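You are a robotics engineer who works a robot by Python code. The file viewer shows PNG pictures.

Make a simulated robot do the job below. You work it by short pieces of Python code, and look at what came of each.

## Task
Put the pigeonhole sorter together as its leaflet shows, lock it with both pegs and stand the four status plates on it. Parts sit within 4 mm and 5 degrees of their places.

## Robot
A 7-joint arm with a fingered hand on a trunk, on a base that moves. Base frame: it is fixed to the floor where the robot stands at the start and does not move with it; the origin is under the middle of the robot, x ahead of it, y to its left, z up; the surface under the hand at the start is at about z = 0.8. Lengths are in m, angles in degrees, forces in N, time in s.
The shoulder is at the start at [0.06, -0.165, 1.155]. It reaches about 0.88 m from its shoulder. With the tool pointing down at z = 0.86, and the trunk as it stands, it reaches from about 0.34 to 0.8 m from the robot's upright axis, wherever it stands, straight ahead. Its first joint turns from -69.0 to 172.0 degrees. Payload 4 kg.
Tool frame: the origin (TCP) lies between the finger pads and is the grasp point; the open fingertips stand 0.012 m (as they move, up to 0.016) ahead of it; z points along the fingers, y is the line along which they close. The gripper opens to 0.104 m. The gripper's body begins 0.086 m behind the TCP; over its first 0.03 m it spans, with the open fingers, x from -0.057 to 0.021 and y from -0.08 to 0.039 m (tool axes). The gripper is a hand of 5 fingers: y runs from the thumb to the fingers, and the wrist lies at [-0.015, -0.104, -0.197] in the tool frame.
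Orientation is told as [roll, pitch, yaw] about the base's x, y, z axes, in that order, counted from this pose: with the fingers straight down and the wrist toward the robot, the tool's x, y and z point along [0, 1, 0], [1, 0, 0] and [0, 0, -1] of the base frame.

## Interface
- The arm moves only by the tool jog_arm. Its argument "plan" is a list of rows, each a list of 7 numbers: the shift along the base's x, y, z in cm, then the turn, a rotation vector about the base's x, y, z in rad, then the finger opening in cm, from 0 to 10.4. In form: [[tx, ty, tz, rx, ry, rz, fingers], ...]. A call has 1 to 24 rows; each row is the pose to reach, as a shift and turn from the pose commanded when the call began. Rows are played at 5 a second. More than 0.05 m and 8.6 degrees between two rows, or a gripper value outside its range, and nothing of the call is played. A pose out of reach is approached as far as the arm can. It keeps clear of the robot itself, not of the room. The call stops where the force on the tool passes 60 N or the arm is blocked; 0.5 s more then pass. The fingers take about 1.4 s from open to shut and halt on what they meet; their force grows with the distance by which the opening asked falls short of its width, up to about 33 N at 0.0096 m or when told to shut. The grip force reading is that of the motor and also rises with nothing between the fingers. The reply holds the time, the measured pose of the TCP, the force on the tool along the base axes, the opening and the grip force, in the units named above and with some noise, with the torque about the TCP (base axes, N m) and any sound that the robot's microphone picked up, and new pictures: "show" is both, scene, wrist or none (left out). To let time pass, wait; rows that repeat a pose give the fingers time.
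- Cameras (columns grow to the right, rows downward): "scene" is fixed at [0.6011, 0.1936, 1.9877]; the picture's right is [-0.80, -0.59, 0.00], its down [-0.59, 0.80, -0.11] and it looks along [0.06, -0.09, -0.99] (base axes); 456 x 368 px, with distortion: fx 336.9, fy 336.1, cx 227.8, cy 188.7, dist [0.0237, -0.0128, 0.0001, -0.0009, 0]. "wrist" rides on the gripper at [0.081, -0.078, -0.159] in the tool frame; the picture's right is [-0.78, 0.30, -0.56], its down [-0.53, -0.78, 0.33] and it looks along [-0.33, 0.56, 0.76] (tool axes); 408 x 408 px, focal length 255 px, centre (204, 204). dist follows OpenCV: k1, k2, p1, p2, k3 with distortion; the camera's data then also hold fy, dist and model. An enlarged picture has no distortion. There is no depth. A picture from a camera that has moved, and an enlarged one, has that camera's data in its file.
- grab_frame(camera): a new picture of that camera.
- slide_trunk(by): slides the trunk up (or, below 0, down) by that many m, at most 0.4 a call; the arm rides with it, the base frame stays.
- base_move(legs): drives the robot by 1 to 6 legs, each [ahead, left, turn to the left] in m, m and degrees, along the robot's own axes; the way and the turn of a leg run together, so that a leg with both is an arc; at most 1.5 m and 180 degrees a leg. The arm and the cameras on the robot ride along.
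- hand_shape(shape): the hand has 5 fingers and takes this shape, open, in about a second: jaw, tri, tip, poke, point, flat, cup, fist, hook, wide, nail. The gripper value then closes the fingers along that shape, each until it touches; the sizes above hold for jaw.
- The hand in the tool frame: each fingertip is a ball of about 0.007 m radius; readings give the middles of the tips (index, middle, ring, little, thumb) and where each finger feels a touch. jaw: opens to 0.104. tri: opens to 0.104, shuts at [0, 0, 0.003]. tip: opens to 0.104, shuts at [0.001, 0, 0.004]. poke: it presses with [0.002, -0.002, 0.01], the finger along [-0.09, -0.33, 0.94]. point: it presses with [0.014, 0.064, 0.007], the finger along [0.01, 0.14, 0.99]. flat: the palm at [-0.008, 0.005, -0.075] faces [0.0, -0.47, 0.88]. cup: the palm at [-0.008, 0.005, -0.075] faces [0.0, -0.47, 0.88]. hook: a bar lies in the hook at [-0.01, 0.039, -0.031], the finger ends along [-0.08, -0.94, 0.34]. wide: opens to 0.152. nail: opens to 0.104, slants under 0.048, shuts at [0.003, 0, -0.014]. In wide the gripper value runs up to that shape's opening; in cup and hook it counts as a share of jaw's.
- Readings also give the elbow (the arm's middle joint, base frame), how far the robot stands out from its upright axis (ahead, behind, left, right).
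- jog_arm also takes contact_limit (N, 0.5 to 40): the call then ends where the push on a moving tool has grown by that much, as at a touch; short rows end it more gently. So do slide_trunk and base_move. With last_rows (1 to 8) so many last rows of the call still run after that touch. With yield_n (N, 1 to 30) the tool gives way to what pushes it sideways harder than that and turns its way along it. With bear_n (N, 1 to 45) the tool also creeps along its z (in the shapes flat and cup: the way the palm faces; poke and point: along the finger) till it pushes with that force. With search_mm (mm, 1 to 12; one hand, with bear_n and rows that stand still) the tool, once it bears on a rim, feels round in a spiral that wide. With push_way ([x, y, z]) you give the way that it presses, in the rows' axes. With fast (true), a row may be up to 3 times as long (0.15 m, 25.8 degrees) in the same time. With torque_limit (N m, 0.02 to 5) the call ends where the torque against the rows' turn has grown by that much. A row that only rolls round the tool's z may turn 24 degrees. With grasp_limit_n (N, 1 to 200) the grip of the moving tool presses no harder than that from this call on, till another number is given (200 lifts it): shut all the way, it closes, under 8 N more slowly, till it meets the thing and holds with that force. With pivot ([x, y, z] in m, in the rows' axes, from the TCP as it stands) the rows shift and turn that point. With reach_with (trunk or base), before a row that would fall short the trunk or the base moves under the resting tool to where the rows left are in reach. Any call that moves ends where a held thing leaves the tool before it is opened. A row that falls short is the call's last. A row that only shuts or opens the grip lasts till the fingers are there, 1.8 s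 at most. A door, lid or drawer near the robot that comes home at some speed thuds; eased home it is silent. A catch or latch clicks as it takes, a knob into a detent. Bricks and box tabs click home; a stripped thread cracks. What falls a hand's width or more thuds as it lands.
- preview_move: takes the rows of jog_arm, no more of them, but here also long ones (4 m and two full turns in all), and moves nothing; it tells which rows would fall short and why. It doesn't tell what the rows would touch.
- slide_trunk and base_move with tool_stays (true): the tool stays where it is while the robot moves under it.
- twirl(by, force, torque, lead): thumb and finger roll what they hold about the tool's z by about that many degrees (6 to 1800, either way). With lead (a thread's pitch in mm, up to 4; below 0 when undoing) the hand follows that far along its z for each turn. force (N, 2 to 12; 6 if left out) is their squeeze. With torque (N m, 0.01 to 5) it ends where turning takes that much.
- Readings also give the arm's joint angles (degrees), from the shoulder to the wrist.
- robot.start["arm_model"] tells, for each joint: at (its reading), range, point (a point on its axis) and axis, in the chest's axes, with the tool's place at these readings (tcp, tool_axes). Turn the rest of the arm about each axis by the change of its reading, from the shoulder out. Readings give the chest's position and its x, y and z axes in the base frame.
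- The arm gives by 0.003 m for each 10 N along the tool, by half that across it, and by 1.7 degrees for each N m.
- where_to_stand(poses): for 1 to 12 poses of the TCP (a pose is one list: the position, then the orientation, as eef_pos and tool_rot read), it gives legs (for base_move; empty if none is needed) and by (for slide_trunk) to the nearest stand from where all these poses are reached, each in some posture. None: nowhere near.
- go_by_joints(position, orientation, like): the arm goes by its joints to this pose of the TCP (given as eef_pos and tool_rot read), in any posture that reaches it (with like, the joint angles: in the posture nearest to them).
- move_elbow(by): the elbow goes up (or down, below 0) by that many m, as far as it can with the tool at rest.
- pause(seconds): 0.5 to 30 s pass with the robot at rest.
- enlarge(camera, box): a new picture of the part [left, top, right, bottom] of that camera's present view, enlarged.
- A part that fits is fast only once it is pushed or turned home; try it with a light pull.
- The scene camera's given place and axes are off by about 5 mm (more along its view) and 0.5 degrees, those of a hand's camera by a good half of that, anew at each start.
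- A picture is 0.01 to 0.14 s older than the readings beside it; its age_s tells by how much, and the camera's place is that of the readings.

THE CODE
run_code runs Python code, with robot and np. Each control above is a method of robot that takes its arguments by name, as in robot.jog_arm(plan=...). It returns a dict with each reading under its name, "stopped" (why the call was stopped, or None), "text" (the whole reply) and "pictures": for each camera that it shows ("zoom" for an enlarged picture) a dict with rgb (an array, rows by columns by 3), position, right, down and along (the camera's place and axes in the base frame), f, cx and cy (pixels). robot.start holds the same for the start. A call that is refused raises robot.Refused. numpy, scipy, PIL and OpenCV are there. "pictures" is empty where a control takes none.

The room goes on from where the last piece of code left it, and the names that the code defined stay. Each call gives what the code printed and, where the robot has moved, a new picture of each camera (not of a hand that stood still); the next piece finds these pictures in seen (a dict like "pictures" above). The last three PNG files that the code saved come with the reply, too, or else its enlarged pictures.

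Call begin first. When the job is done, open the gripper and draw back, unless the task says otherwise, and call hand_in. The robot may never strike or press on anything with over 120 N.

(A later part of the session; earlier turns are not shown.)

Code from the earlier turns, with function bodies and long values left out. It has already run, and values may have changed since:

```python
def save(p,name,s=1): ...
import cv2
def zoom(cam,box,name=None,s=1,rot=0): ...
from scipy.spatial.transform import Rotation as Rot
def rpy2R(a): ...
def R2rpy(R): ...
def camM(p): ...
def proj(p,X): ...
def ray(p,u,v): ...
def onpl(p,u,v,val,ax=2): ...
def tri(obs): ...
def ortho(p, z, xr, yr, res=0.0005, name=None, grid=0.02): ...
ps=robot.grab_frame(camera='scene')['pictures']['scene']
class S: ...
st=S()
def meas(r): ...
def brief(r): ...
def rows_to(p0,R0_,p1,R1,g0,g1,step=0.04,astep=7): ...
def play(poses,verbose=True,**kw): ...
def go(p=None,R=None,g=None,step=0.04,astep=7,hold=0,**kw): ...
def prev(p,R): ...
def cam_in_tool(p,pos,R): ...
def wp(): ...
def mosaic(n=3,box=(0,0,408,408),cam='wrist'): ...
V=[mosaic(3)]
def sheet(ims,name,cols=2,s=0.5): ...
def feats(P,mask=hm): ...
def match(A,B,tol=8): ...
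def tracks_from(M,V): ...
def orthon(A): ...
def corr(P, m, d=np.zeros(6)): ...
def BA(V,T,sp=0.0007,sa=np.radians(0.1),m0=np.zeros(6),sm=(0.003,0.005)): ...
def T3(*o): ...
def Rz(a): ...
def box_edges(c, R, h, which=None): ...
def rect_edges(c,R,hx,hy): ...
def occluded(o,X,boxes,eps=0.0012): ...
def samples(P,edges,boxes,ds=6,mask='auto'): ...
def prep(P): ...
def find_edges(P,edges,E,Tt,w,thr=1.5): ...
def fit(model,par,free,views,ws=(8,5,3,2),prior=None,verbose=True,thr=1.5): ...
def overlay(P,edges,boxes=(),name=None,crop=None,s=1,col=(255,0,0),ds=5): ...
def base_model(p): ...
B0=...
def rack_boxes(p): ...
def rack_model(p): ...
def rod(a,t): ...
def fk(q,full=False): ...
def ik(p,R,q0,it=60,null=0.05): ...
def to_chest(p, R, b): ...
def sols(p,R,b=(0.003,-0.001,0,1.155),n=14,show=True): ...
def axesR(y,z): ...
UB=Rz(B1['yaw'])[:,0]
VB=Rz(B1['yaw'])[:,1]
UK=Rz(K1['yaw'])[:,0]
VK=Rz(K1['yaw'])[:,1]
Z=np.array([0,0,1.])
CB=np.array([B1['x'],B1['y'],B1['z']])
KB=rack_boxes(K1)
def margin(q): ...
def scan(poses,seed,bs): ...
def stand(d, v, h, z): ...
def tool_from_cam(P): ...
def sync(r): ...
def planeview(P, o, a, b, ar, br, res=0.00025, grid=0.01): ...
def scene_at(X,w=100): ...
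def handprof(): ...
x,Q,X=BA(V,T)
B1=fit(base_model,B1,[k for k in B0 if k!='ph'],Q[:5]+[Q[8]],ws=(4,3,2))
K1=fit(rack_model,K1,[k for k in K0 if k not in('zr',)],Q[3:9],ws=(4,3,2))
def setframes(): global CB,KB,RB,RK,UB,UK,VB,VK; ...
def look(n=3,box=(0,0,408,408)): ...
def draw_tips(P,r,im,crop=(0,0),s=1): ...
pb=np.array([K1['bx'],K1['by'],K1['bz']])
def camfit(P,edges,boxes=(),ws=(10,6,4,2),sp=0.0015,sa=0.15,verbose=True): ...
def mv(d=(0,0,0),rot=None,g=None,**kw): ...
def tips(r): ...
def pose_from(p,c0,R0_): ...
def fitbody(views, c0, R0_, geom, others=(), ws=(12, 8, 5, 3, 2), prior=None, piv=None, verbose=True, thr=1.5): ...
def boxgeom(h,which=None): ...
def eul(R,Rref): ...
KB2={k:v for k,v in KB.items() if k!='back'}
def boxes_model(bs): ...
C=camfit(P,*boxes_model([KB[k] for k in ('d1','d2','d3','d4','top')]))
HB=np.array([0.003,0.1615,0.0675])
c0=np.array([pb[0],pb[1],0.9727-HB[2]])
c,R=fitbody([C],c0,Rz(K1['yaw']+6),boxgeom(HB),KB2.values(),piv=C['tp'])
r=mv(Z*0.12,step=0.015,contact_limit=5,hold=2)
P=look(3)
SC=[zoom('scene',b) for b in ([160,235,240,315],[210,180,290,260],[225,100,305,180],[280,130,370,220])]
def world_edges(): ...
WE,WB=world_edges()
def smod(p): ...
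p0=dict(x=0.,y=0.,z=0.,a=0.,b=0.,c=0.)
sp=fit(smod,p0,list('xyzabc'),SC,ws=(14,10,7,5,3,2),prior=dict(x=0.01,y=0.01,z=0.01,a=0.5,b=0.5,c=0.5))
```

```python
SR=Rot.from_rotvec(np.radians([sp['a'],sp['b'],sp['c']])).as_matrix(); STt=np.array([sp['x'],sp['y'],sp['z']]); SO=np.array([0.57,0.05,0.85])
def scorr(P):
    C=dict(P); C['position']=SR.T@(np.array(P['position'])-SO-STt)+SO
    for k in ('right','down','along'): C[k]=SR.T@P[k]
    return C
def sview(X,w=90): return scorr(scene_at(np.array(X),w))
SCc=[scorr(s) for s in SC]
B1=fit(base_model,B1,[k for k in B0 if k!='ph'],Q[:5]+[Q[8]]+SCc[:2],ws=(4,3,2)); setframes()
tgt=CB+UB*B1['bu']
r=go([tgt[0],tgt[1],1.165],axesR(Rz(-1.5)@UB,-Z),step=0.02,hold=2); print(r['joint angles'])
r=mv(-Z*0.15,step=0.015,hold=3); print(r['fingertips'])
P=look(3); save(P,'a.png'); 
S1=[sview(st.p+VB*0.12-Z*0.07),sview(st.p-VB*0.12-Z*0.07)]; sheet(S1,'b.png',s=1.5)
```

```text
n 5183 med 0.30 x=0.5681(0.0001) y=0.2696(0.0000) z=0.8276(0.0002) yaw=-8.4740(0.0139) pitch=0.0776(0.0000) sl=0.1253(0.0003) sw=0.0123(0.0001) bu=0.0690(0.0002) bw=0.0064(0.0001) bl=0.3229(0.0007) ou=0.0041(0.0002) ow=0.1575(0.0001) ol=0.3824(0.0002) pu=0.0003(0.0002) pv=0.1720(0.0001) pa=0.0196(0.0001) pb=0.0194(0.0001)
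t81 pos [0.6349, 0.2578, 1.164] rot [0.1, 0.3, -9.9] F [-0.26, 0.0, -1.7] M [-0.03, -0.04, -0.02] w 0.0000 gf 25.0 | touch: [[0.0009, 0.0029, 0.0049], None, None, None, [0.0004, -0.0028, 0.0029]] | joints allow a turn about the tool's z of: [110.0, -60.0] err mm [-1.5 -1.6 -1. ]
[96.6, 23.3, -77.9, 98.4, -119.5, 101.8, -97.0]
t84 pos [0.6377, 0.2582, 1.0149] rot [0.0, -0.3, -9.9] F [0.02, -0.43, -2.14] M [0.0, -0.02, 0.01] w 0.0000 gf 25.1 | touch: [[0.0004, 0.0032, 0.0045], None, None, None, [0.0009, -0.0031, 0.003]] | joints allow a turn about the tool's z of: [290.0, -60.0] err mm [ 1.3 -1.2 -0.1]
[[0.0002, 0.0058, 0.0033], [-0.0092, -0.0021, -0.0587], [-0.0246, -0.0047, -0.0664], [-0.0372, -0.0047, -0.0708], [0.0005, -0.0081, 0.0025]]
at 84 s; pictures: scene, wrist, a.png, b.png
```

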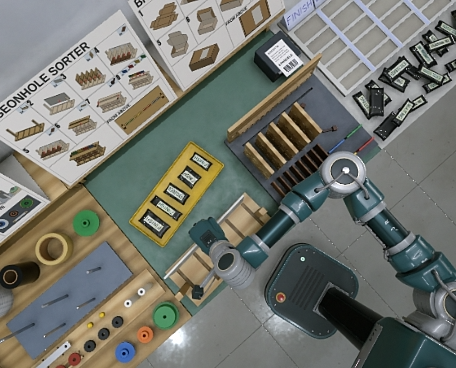

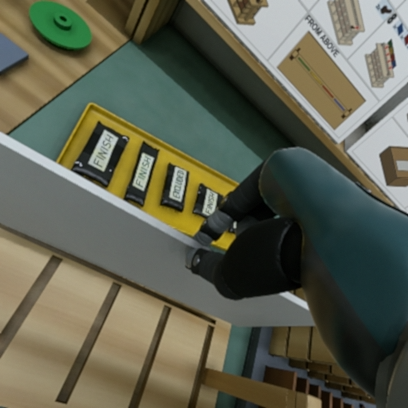

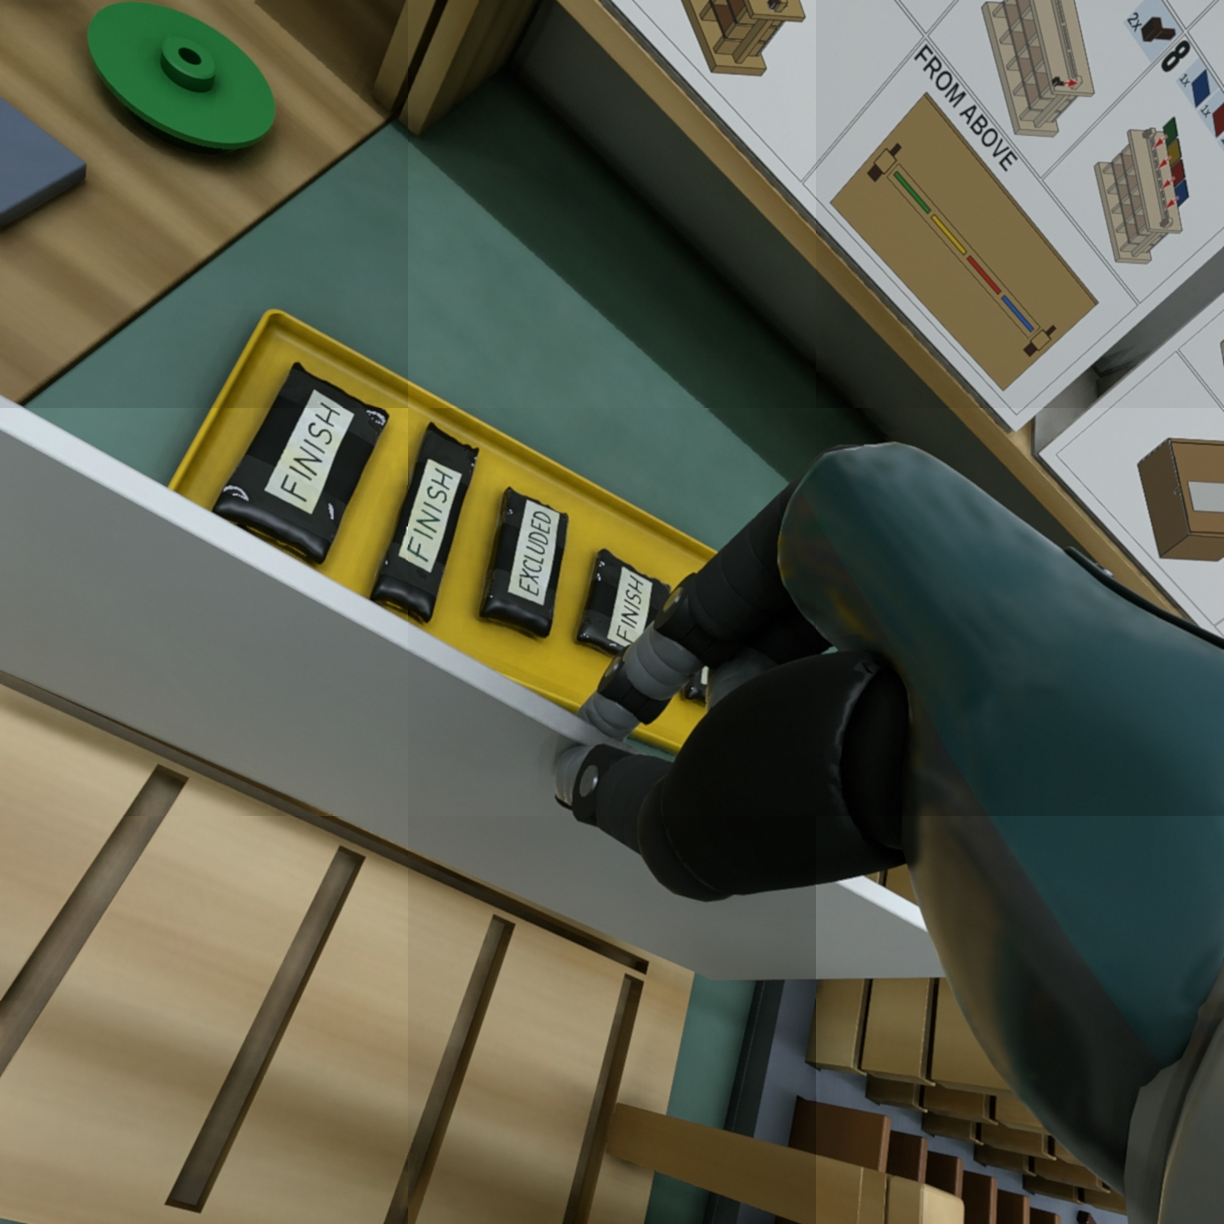

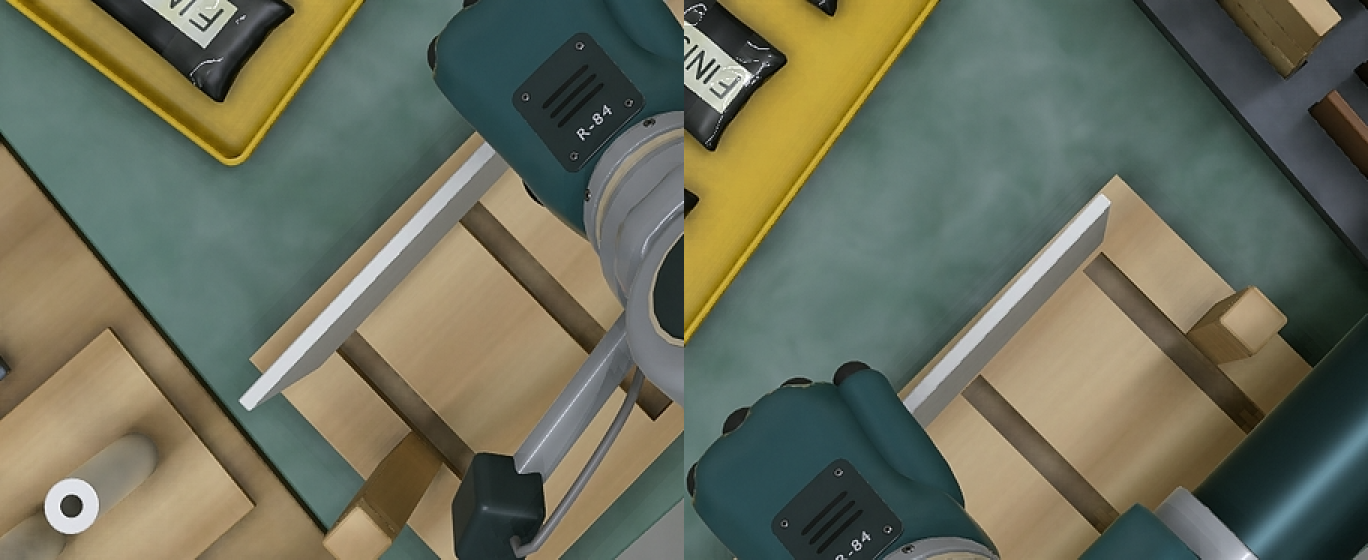

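```python
def fitbody(views,c0,R0_,geom,others=(),ws=(12,8,5,3,2),prior=None,piv=None,verbose=True,thr=1.5,extra=None):
    piv=c0 if piv is None else piv; extra=extra or {}
    def pose(p):
        dR=Rot.from_rotvec(np.radians([p['a'],p['b'],p['c']])).as_matrix()
        return piv+dR@(c0-piv)+np.array([p['x'],p['y'],p['z']]),dR@R0_
    def mod(p):
        e,b=geom(*pose(p),**{k:p[k] for k in extra}); return e,list(b)+list(others)
    prior=prior or dict(x=0.002,y=0.002,z=0.002,a=3,b=3,c=3)
    p=fit(mod,dict(x=0.,y=0.,z=0.,a=0.,b=0.,c=0.,**extra),list('xyzabc')+list(extra),views,ws=ws,prior=prior,verbose=verbose,thr=thr)
    return pose(p)+(({k:p[k] for k in extra},) if extra else ())
def panel(c,R,H=0.140,L=0.322,W=0.006):   # c = middle of the top edge
    b=(c-R[:,2]*H/2,R,np.array([W/2,L/2,H/2])); return box_edges(*b),[b]
def handboxes(tp,tR): return [(tp+tR@np.array([-0.017,-0.015,-0.10]),tR,np.array([0.045,0.06,0.05])),(tp+tR@np.array([-0.015,-0.11,-0.2]),tR,np.array([0.06,0.06,0.07])),(tp+tR@np.array([-0.017,0,-0.03]),tR,np.array([0.035,0.045,0.03]))]
def maskscene(Sv,tp,tR):
    m=np.full(Sv['rgb'].shape[:2],255,np.uint8)
    for c,R,h in handboxes(tp,tR):
        pts=proj(Sv,[c+R@(h*np.array([a,b,d])) for a in(-1,1) for b in(-1,1) for d in(-1,1)])
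        cv2.fillConvexPoly(m,cv2.convexHull(pts.astype(np.int32)),0)
    hsv=cv2.cvtColor(Sv['rgb'],cv2.COLOR_RGB2HSV)
    Sv['mask']=m; return Sv
c0=P['tp']+Z*0.004; Rp=RB
e,b=base_model(B1); C=camfit(P,e,b+panel(c0,Rp)[1])
S1=[maskscene(s,C['tp'],C['tR']) for s in S1]
c,R,ex=fitbody([C]+S1,c0,Rp,panel,ws=(20,14,8,5,3,2),extra=dict(H=0.14,L=0.322,W=0.006))
print((c-CB)@RB,eul(R,RB),(C['tp']-CB)@RB,eul(C['tR'],axesR(UB,-Z)))
overlay(C,*panel(c,R,**ex),name='a.png',crop=(0,300,1000,1100)); sheet([overlay(s,*panel(c,R,**ex)) for s in S1],'b.png',s=1.5)
```

```text
n 648 med 0.14 x=0.0001(0.0004) y=0.0014(0.0005) z=-0.0011(0.0004) a=0.0709(0.0862) b=0.0236(0.0610) c=0.0389(0.0365)
n 527 med 0.23 x=-0.0002(0.0002) y=-0.0011(0.0005) z=0.0012(0.0004) a=0.6430(0.1565) b=2.1908(0.1015) c=1.2316(0.0453) H=0.1393(0.0009) L=0.3216(0.0009) W=0.0060(0.0001)
[ 0.0696 -0.001   0.1921] [0.31 2.26 1.23] [ 0.0698 -0.0016  0.1882] [-0.23 -0.02  1.47]
at 84 s; pictures: a.png, b.png
```

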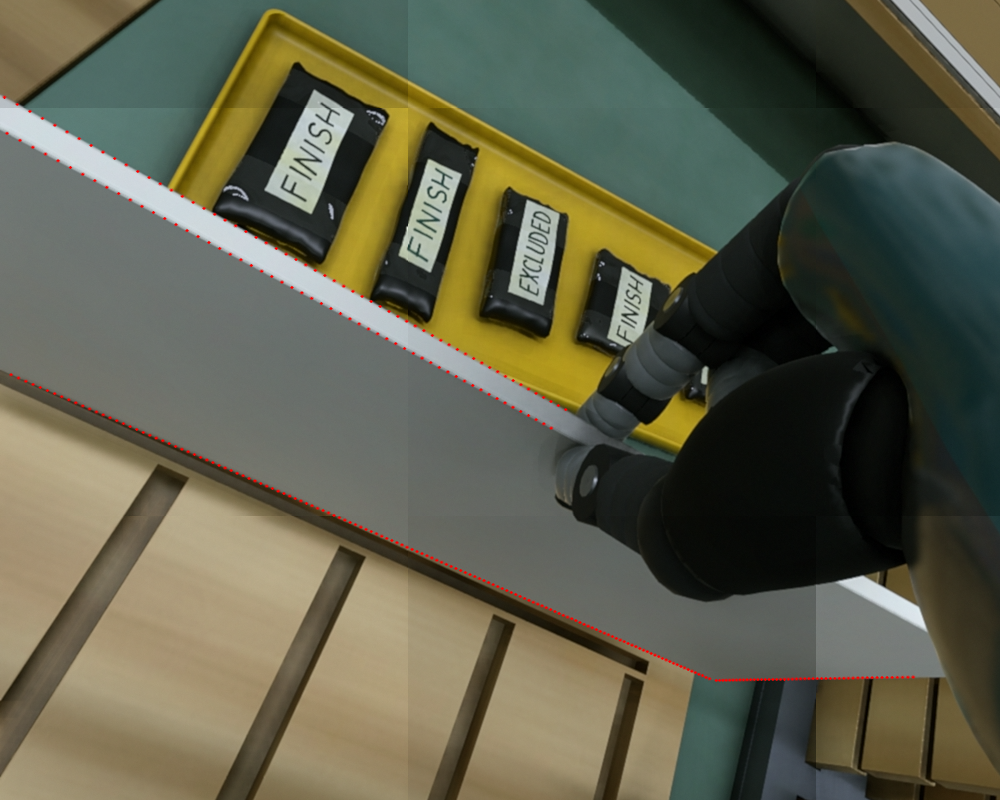

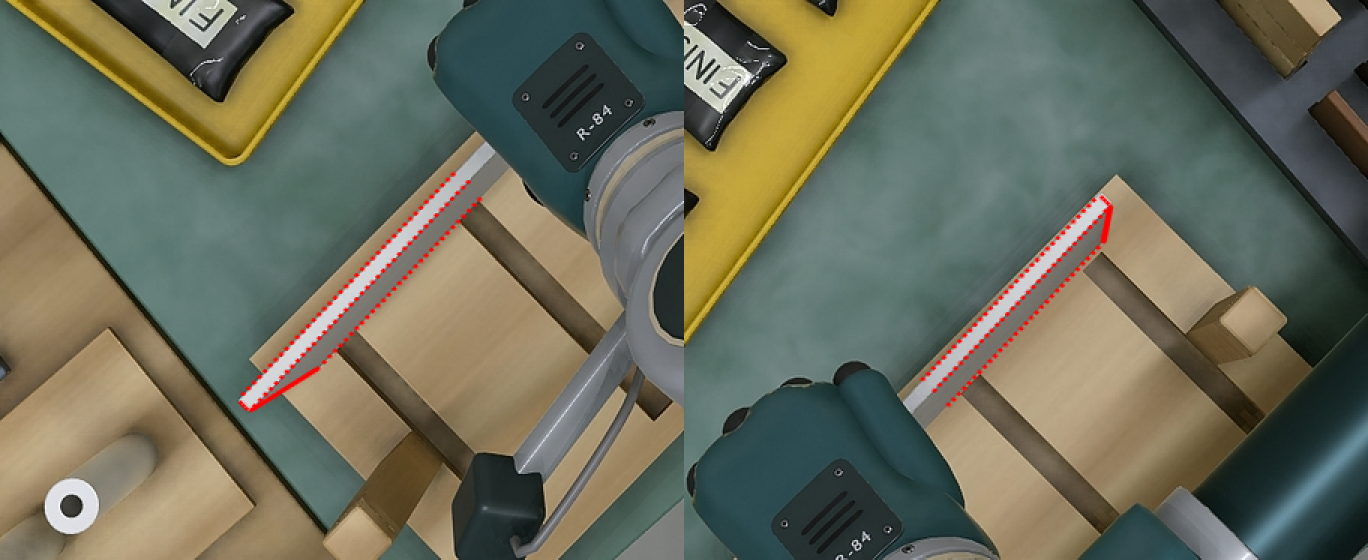

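```python
def align(c,R,ct,Rt,tp,**kw):
    dR=Rt@R.T; tp2=ct+dR@(tp-c)
    return go(st.p+(tp2-tp),dR@st.R,**kw)
def inhand(C,c,R): return C['tR'].T@(c-C['tp']),C['tR'].T@R
def meas_panel(show=True):
    global GH
    P=look(3,(0,100,408,372)); c0=P['tp']+P['tR']@GH[0]; R0_=P['tR']@GH[1]
    e,b=base_model(B1); C=camfit(P,e,b+panel(c0,R0_)[1],verbose=False)
    S1=[maskscene(sview(st.p+VB*s*0.12-Z*0.07),C['tp'],C['tR']) for s in (1,-1)]
    c,R=fitbody([C]+S1,c0,R0_,panel,ws=(12,8,5,3,2))
    GH=inhand(C,c,R)
    print('top',((c-CB)@RB*1000).round(1),'rot',eul(R,RB),'bottom ends',[((c-R[:,2]*0.14+s*R[:,1]*0.161-CB)@RB*1000).round(1) for s in (1,-1)])
    if show: save(C,'a.png'); sheet(S1,'b.png',s=1.5)
    return c,R,C
GH=inhand(C,c,R)
tgt=CB+UB*B1['bu']+Z*0.14
r=align(c,R,tgt+Z*0.02,RB,C['tp'],step=0.01,hold=2)
c,R,C=meas_panel()
r=align(c,R,tgt+Z*0.004,RB,C['tp'],step=0.005,hold=2)
c,R,C=meas_panel()
```

```text
t86 pos [0.6361, 0.2598, 0.9813] rot [-0.3, -2.1, -11.0] F [-0.12, -0.14, -2.03] M [0.03, -0.03, 0.01] w 0.0000 gf 25.3 | touch: [[0.001, 0.0032, 0.0031], None, None, None, [0.0009, -0.0034, 0.0032]] | joints allow a turn about the tool's z of: [280.0, -70.0] err mm [-0.  -0.7 -1.6]
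n 527 med 0.25 x=-0.0008(0.0001) y=-0.0021(0.0005) z=0.0026(0.0003) a=0.3164(0.1394) b=0.4973(0.0559) c=-0.2017(0.0425)
top [ 68.2  -0.6 161.1] rot [ 0.21  0.98 -0.05] bottom ends [array([ 66. , 160.9,  21.7]), array([  65.6, -161.1,   20.5])]
t87 pos [0.6376, 0.2613, 0.9634] rot [-0.2, -3.2, -11.0] F [0.39, 0.05, -1.88] M [-0.01, -0.02, 0.0] w 0.0000 gf 25.1 | touch: [[0.0003, 0.0029, 0.0045], None, None, None, [0.0013, -0.0029, 0.0038]] | joints allow a turn about the tool's z of: [280.0, -70.0] err mm [ 0.5  0.4 -2.4]
n 530 med 0.18 x=-0.0013(0.0001) y=-0.0021(0.0005) z=0.0005(0.0003) a=0.0085(0.1309) b=0.2442(0.0515) c=0.0467(0.0417)
top [ 69.3   0.2 142.4] rot [ 0.25 -0.01  0.17] bottom ends [array([ 68.9, 161.9,   3.1]), array([  69.8, -160.1,    1.7])]
at 87 s; pictures: scene, wrist, a.png, b.png
```

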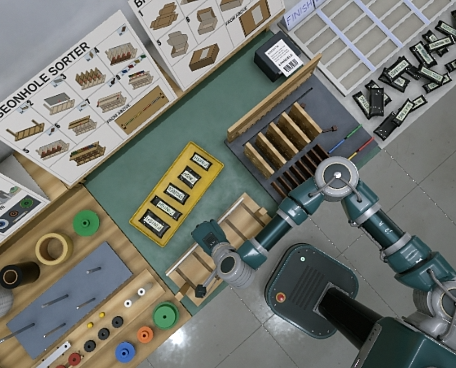

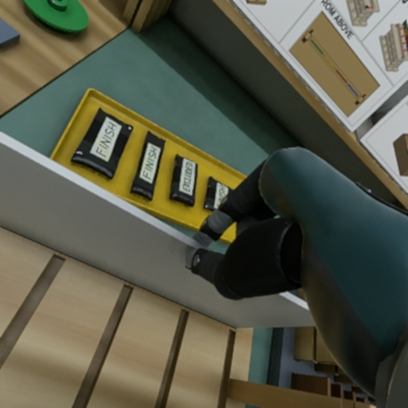

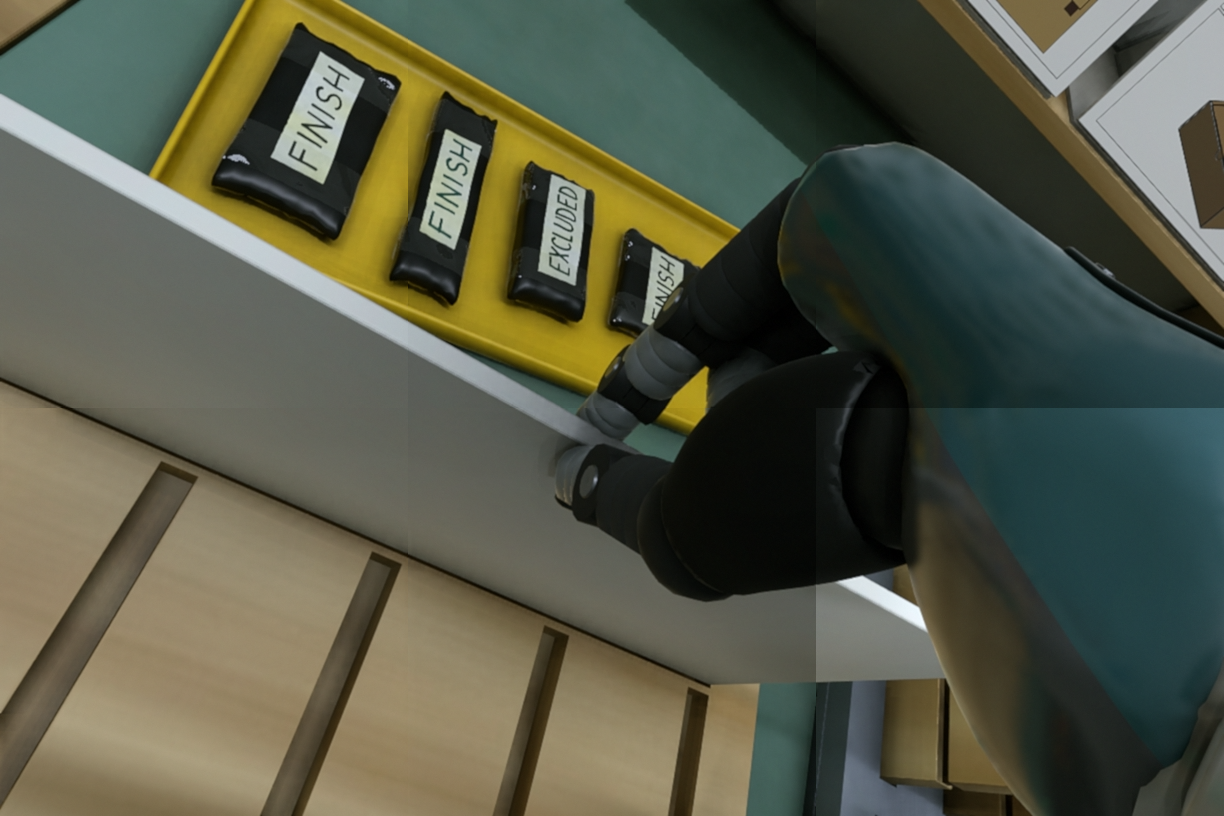

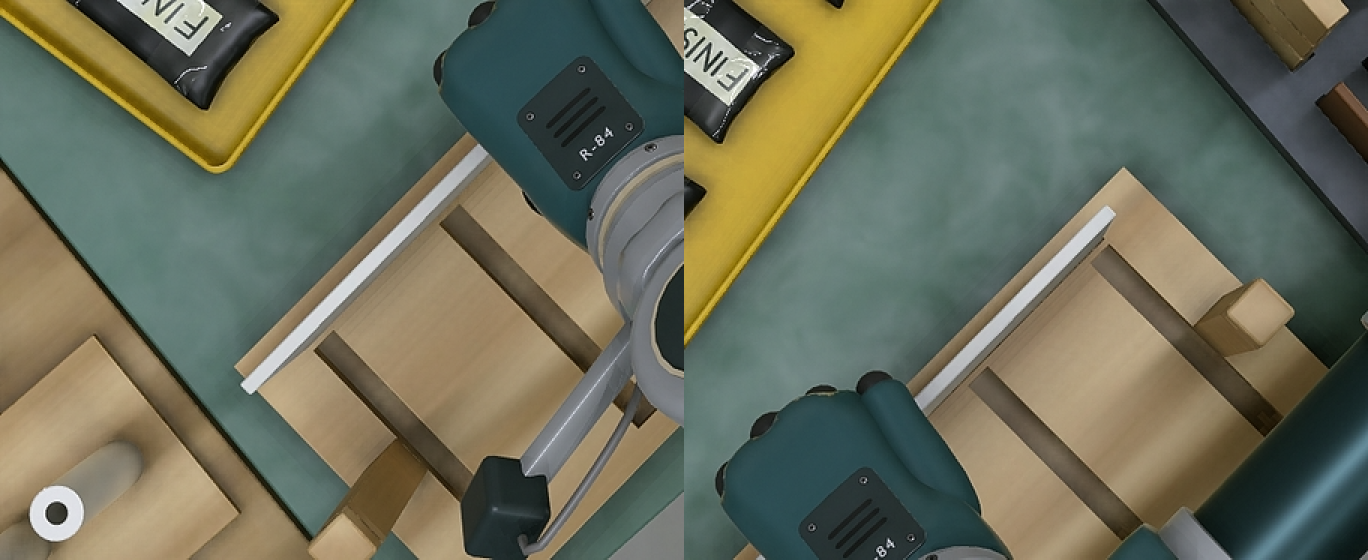

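```python
r=mv(-UB*0.0003-VB*0.0008,rot=[0,0,-0.15],hold=1)
r=mv(-Z*0.018,step=0.0015,contact_limit=4,hold=2)
c,R,C=meas_panel()
```

```text
t87 pos [0.637, 0.2605, 0.9643] rot [-0.2, -3.2, -11.0] F [-0.8, -0.5, -1.5] M [-0.01, -0.03, 0.01] w 0.0000 gf 24.8 | touch: [[0.0009, 0.0028, 0.0042], None, None, None, [0.0008, -0.0034, 0.0025]] | joints allow a turn about the tool's z of: [280.0, -70.0] err mm [ 0.3  0.3 -1.5]
resync t90 pos [0.6377, 0.2596, 0.9493] rot [-0.2, -3.2, -11.0] F [0.1, -0.5, -0.4] M [-0.03, 0.0, 0.03] w 0.0000 gf 25.1 STOP:stopped in row 13: the force on the tool changed by as much as was asked; the commanded pose now lies on the row's line, as far along as the tool got | touch: [[0.0006, 0.0034, 0.0039], None, None, None, [0.0009, -0.0027, 0.0033]] | joints allow a turn about the tool's z of: [280.0, -70.0] | stopped in row 13: the force on the tool changed by as much as was asked; the commanded pose now lies on the row's line, as far along as the tool got ep 0.0019 ea 0.4
n 400 med 0.24 x=-0.0009(0.0002) y=-0.0024(0.0011) z=0.0010(0.0003) a=-0.7068(0.1960) b=-1.0016(0.0618) c=-0.3605(0.0612)
top [ 69.3  -1.8 128.5] rot [-0.25 -1.11 -0.12] bottom ends [array([ 72.4, 158.6, -12.2]), array([  71.7, -163.4,  -10.8])]
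at 91 s; pictures: scene, wrist, a.png, b.png
```

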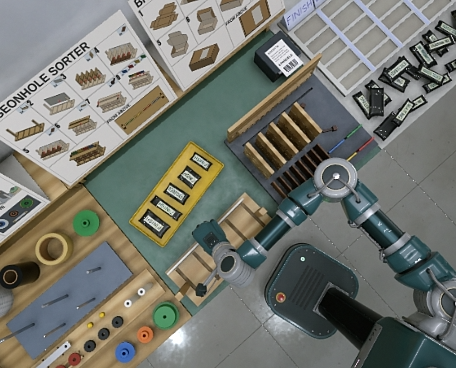

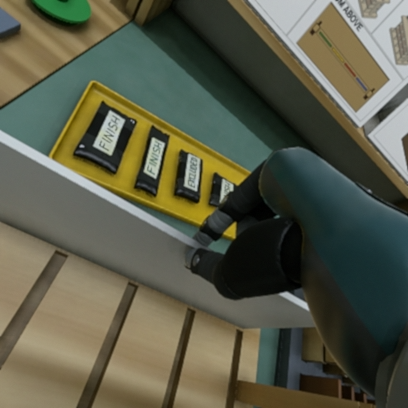

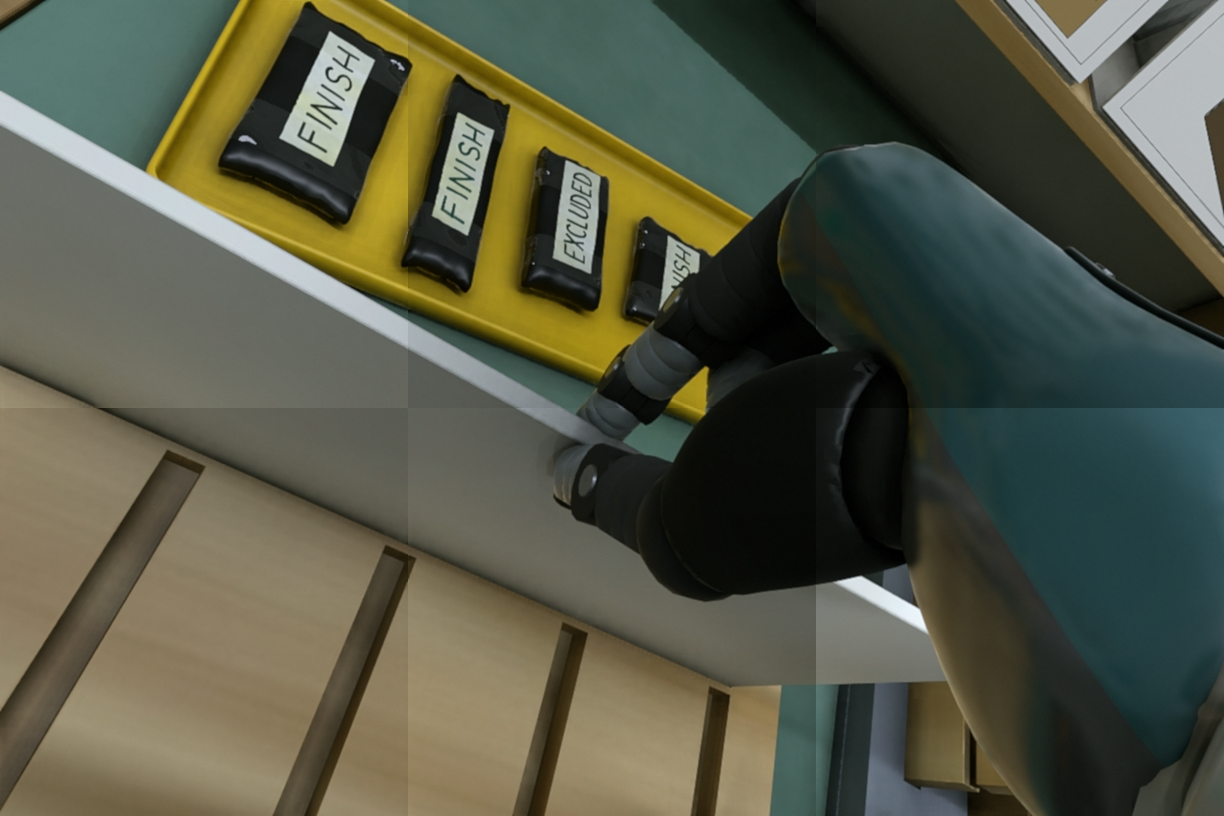

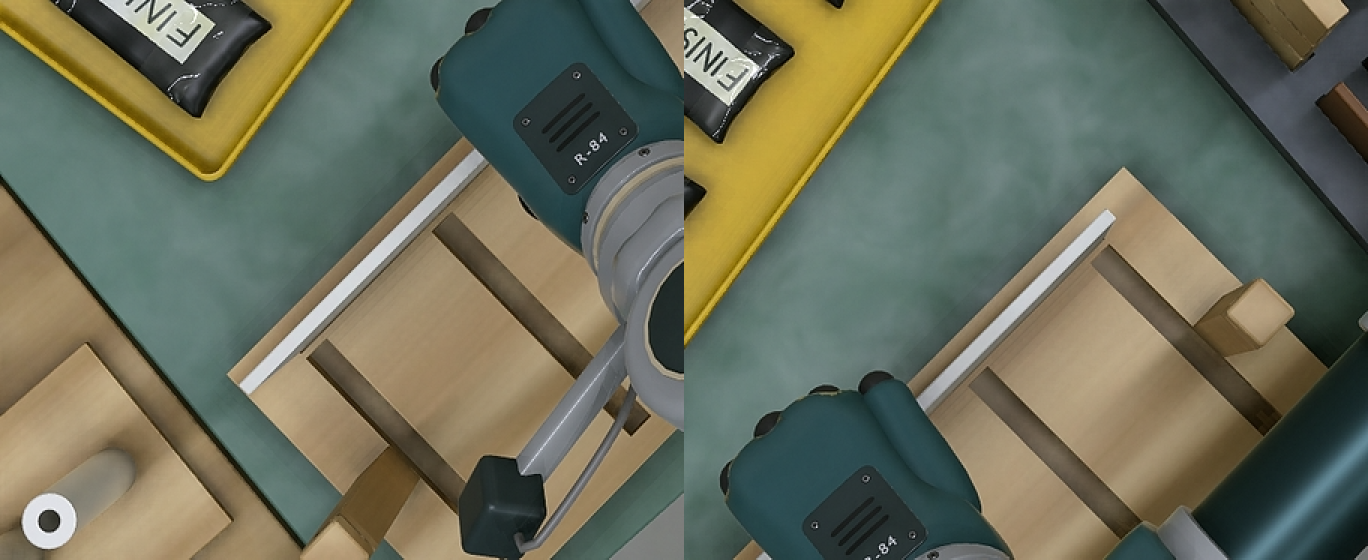

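```python
r=mv(-Z*0.006,step=0.001,contact_limit=8,hold=2)
r=mv(g=2.2,hold=3)
r=mv(Z*0.06,step=0.015,hold=1)
r=go([0.56,0.16,1.10],axesR(UB,-Z),hold=2)
P=look(3)
def panel_vis(c,R,H=0.127,L=0.322,W=0.006):
    b=(c-R[:,2]*H/2,R,np.array([W/2,L/2,H/2])); return box_edges(*b,which=lambda k:k[2]>=0),[b]
cpan=CB+UB*B1['bu']+Z*0.126
e,b=base_model(B1); C=camfit(P,e,b+panel(cpan,RB)[1])
S1=[sview(cpan+VB*s*0.12) for s in (1,-1)]
c,R=fitbody([C]+S1,cpan,RB,panel_vis,b)
print('top',((c-CB)@RB*1000).round(1),'rot',eul(R,RB)); overlay(C,*panel_vis(c,R),name='a.png');
```

```text
resync t92 pos [0.6392, 0.2608, 0.9497] rot [-0.1, -3.5, -11.1] F [-0.1, -1.1, -0.4] M [0.0, 0.02, 0.0] w 0.0000 gf 24.4 STOP:stopped in row 7: the force on the tool changed by as much as was asked; the commanded pose now lies on the row's line, as far along as the tool got | touch: [[0.0005, 0.003, 0.0041], None, None, None, [0.0007, -0.0025, 0.0029]] | joints allow a turn about the tool's z of: [280.0, -70.0] | stopped in row 7: the force on the tool changed by as much as was asked; the commanded pose now lies on the row's line, as far along as the tool got ep 0.0067 ea 0.4
t94 pos [0.6388, 0.2609, 0.9499] rot [-0.1, -3.5, -11.1] F [-0.12, -0.3, 0.23] M [-0.02, 0.03, 0.02] w 0.0232 gf 0.0 | joints allow a turn about the tool's z of: [280.0, -70.0] err mm [-0.4  0.1  0.2]
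t96 pos [0.6394, 0.2606, 1.0087] rot [-0.1, -3.5, -11.2] F [0.5, 0.9, 0.0] M [-0.04, 0.0, 0.01] w 0.0232 gf 0.0 | joints allow a turn about the tool's z of: [280.0, -70.0] err mm [ 0.2 -0.2 -1. ]
t97 pos [0.5591, 0.1587, 1.099] rot [0.2, -0.4, -8.4] F [-0.79, -0.21, -0.12] M [0.0, 0.01, 0.04] w 0.0232 gf 0.0 | joints allow a turn about the tool's z of: [290.0, -60.0] err mm [-0.9 -1.3 -1. ]
n 572 med 0.10 x=0.0001(0.0005) y=0.0003(0.0008) z=0.0000(0.0004) a=0.0261(0.1010) b=0.0420(0.0639) c=-0.0250(0.0496)
n 508 med 0.22 x=0.0007(0.0001) y=0.0007(0.0004) z=0.0018(0.0003) a=0.0259(0.1594) b=0.1919(0.1644) c=-0.0889(0.0527)
top [ 69.6   0.8 127.8] rot [-0.    0.19 -0.09]
at 97 s; pictures: scene, wrist, a.png
```

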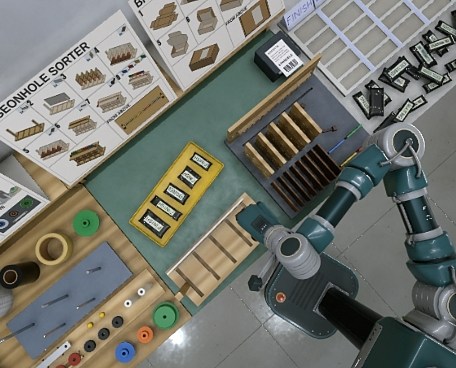

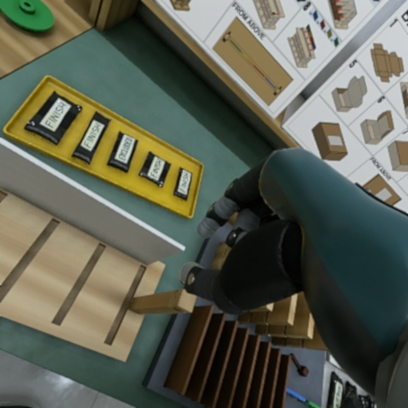

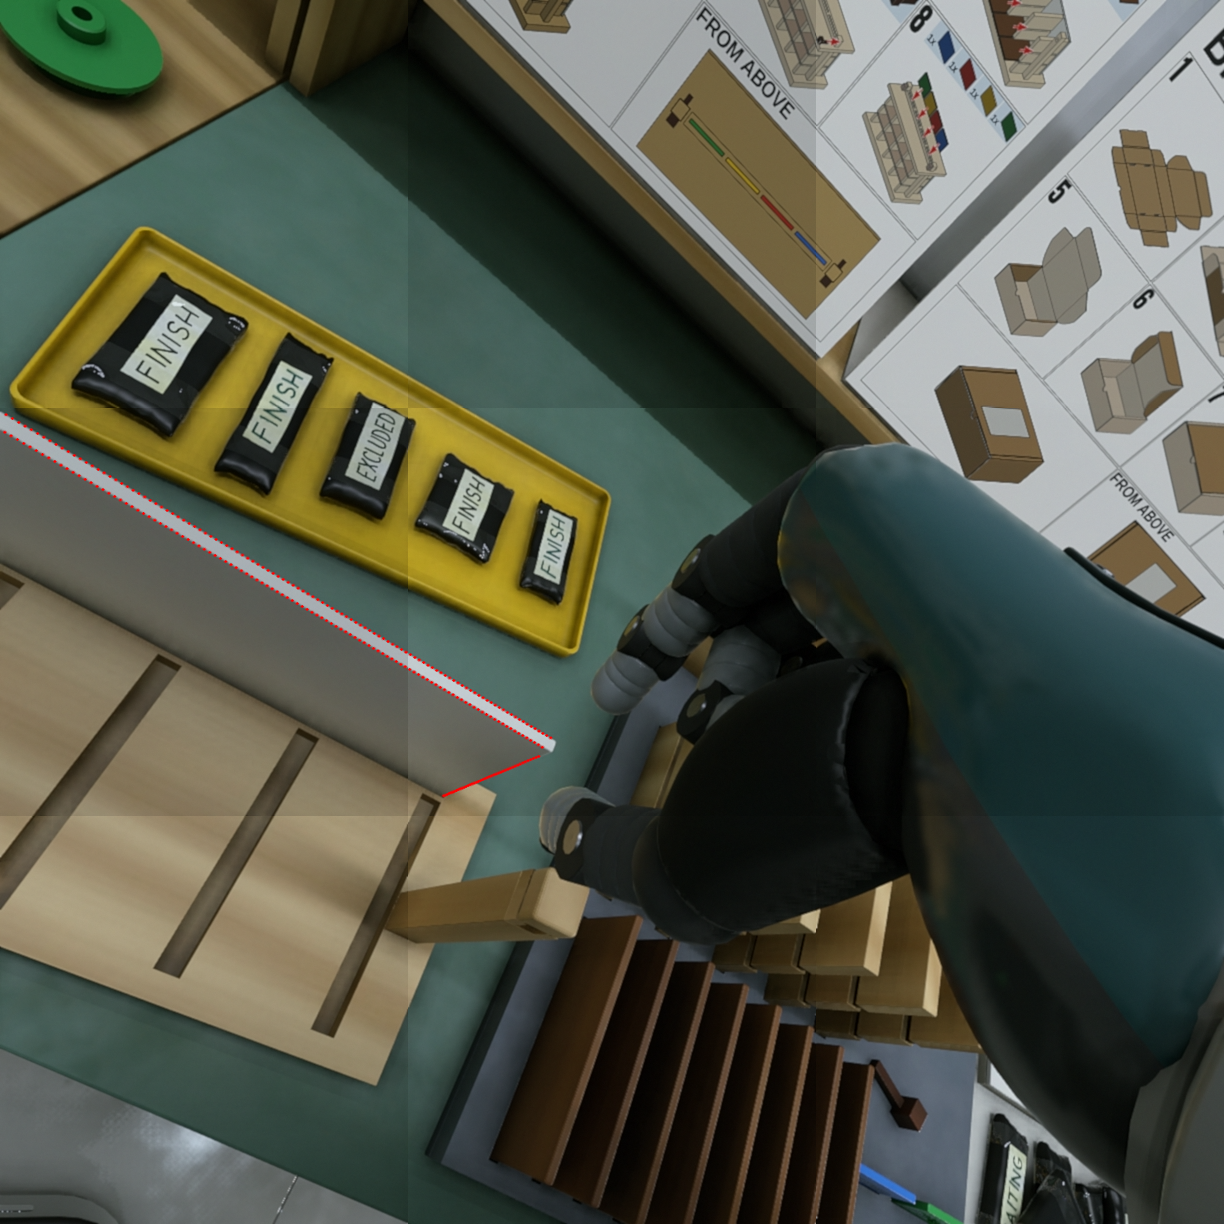

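```python
def base_now(): 
    r=st.last; c=r['chest position']; return (c[0],c[1],r['robot x, y, heading'][2],c[2])
def gojoints(p,R,like):
    r=robot.go_by_joints(position=[float(v) for v in p],orientation=[float(v) for v in R2rpy(R)],like=[float(v) for v in like]); sync(r); return r
r=go([0.58,0.10,1.18])
robot.hand_shape(shape='tri'); st.g=10.4
r=go(g=2.4,hold=3)
RD=axesR(VK,-Z)
pd=np.array([*KB['d0'][0][:2],K1['dz']])
for nm,p,R in [('hover',[0.60,0.05,1.18],RD),('pick',pd,RD),('putL',CB+VB*0.156+UB*0.038+Z*0.12,axesR(VB,-Z)),('putL hi',CB+VB*0.156+UB*0.038+Z*0.32,axesR(VB,-Z))]:
    print(nm); sols(p,R,base_now())
```

```text
t98 pos [0.5793, 0.0979, 1.1801] rot [0.2, -0.4, -8.4] F [-0.5, 0.2, -0.2] M [-0.03, -0.01, -0.01] w 0.0232 gf 0.0 | joints allow a turn about the tool's z of: [300.0, -50.0] err mm [-0.7 -2.1  0.1]
t102 pos [0.5791, 0.0981, 1.1797] rot [0.2, -0.4, -8.5] F [-0.03, -0.17, -0.12] M [0.02, -0.01, 0.03] w 0.0226 gf 0.1 | joints allow a turn about the tool's z of: [300.0, -50.0] err mm [-0.9 -1.9 -0.3]
hover
   q [ 88.  59. -64.  92. 112. -84. -35.] margin 31 elbow [ 0.35 -0.22  1.25]
   q [-48. 123.  54.  92. 139. -64. -50.] margin 18 elbow [ 0.31 -0.21  1.37]
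   q [135. -18. 131.  92.  76.  93.  53.] margin 5 elbow [0.37 0.16 1.47]
pick
   q [ 68.  61. -73.  77. -66.  67. 114.] margin 48 elbow [ 0.33 -0.23  1.18]
   q [ 50.  55. -43.  77.  98. -79. -62.] margin 36 elbow [ 0.32 -0.21  1.12]
   q [100.  -6. 123.  77.  96.  91.  39.] margin 17 elbow [0.47 0.1  1.29]
putL
   q [  86.    9. -103.   68.  -72.   42.  154.] margin 18 elbow [0.47 0.04 1.22]
   q [  65.    7.  -65.   68. -106.   65.  154.] margin 18 elbow [0.45 0.05 1.11]
putL hi
   q [ 90.   8. -71.  68.  94. -72. -18.] margin 31 elbow [0.47 0.05 1.25]
   q [ 115.    7. -113.   68.  -41.   49.  149.] margin 23 elbow [0.45 0.05 1.38]
at 102 s; pictures: scene, wrist
```

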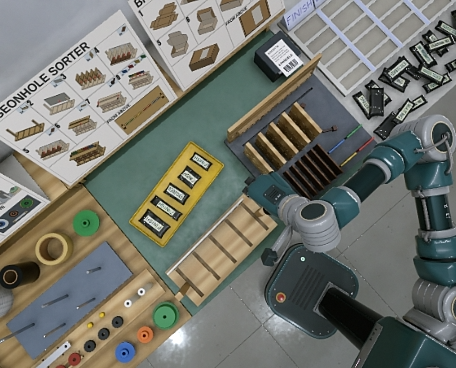

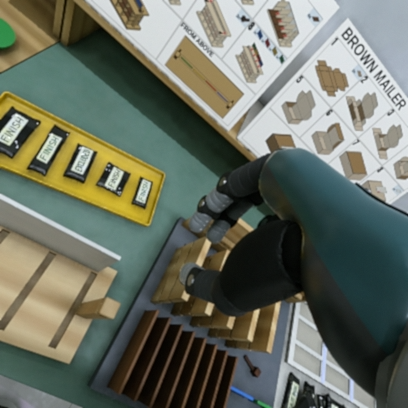

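```python
r=go([0.58,0.10,1.24])
try:
    r=gojoints([0.60,0.05,1.24],RD,[92,59,-64,92,112,-84,-35])
except robot.Refused as e: print('refused',e)
```

```text
t103 pos [0.58, 0.0988, 1.2389] rot [0.2, -0.4, -8.4] F [0.6, 0.1, 0.0] M [0.0, -0.04, -0.01] w 0.0224 gf 0.1 | joints allow a turn about the tool's z of: [130.0, -50.0] err mm [ 0.  -1.2 -1.1]
t109 pos [0.5998, 0.0494, 1.2401] rot [0.1, 0.1, 77.0] F [0.2, -0.6, 0.5] M [-0.01, 0.01, 0.02] w 0.0224 gf 0.1 [0.0603, 0.208, 5.0] [94.8, 55.4, -61.7, 87.8, 113.5, -91.9, -31.8] [0.0645, 0.2036, 1.2422]
at 109 s; pictures: scene, wrist
```

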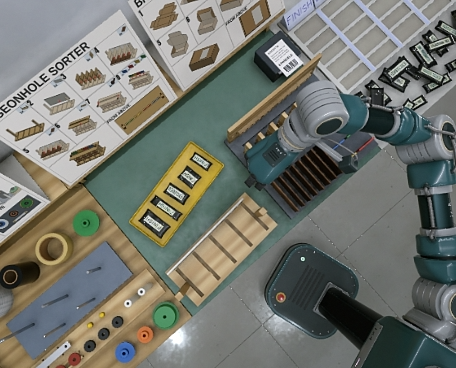

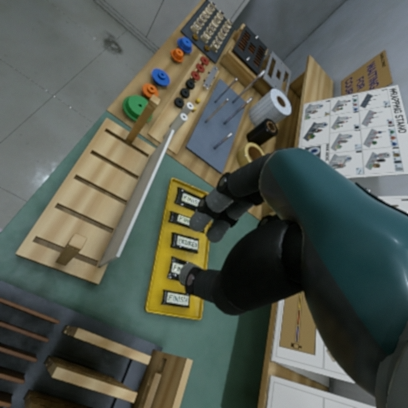

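```python
V.append(mosaic(3))
INRACK=[k for k in KB if k!='back']
def rackm(excl=()): return boxes_model([KB[k] for k in INRACK if k not in excl])
r=go(pd+Z*0.10,RD); r=go(pd+Z*0.03,hold=2,step=0.02); print(r['joint angles'])
P=look(3); C=camfit(P,*rackm()); print((C['tp']-pd)@RK,eul(C['tR'],RD))
im=overlay(C,*rackm()); draw_tips(C,r,im); save(im,'a.png')
```

```text
t111 pos [0.6448, -0.0328, 1.052] rot [-0.1, -0.2, 77.2] F [0.3, 0.5, 0.9] M [0.0, 0.0, 0.0] w 0.0224 gf 0.1 | joints allow a turn about the tool's z of: [220.0, -110.0] err mm [-0.6 -0.2 -1.2]
t113 pos [0.6441, -0.0332, 0.9825] rot [-0.1, -0.2, 77.1] F [0.09, 0.1, 0.07] M [0.02, 0.02, -0.02] w 0.0224 gf 0.0 | joints allow a turn about the tool's z of: [210.0, -120.0] err mm [-1.3 -0.6 -0.7]
[67.5, 62.0, -66.4, 79.8, 111.0, -71.6, -61.5]
n 1040 med 0.28 x=0.0001(0.0002) y=-0.0004(0.0001) z=-0.0002(0.0001) a=-0.0873(0.0350) b=0.0194(0.0484) c=-0.0112(0.0246)
[-0.0007  0.0007  0.0298] [-0.26 -0.12 -0.13]
at 113 s; pictures: scene, wrist, a.png
```

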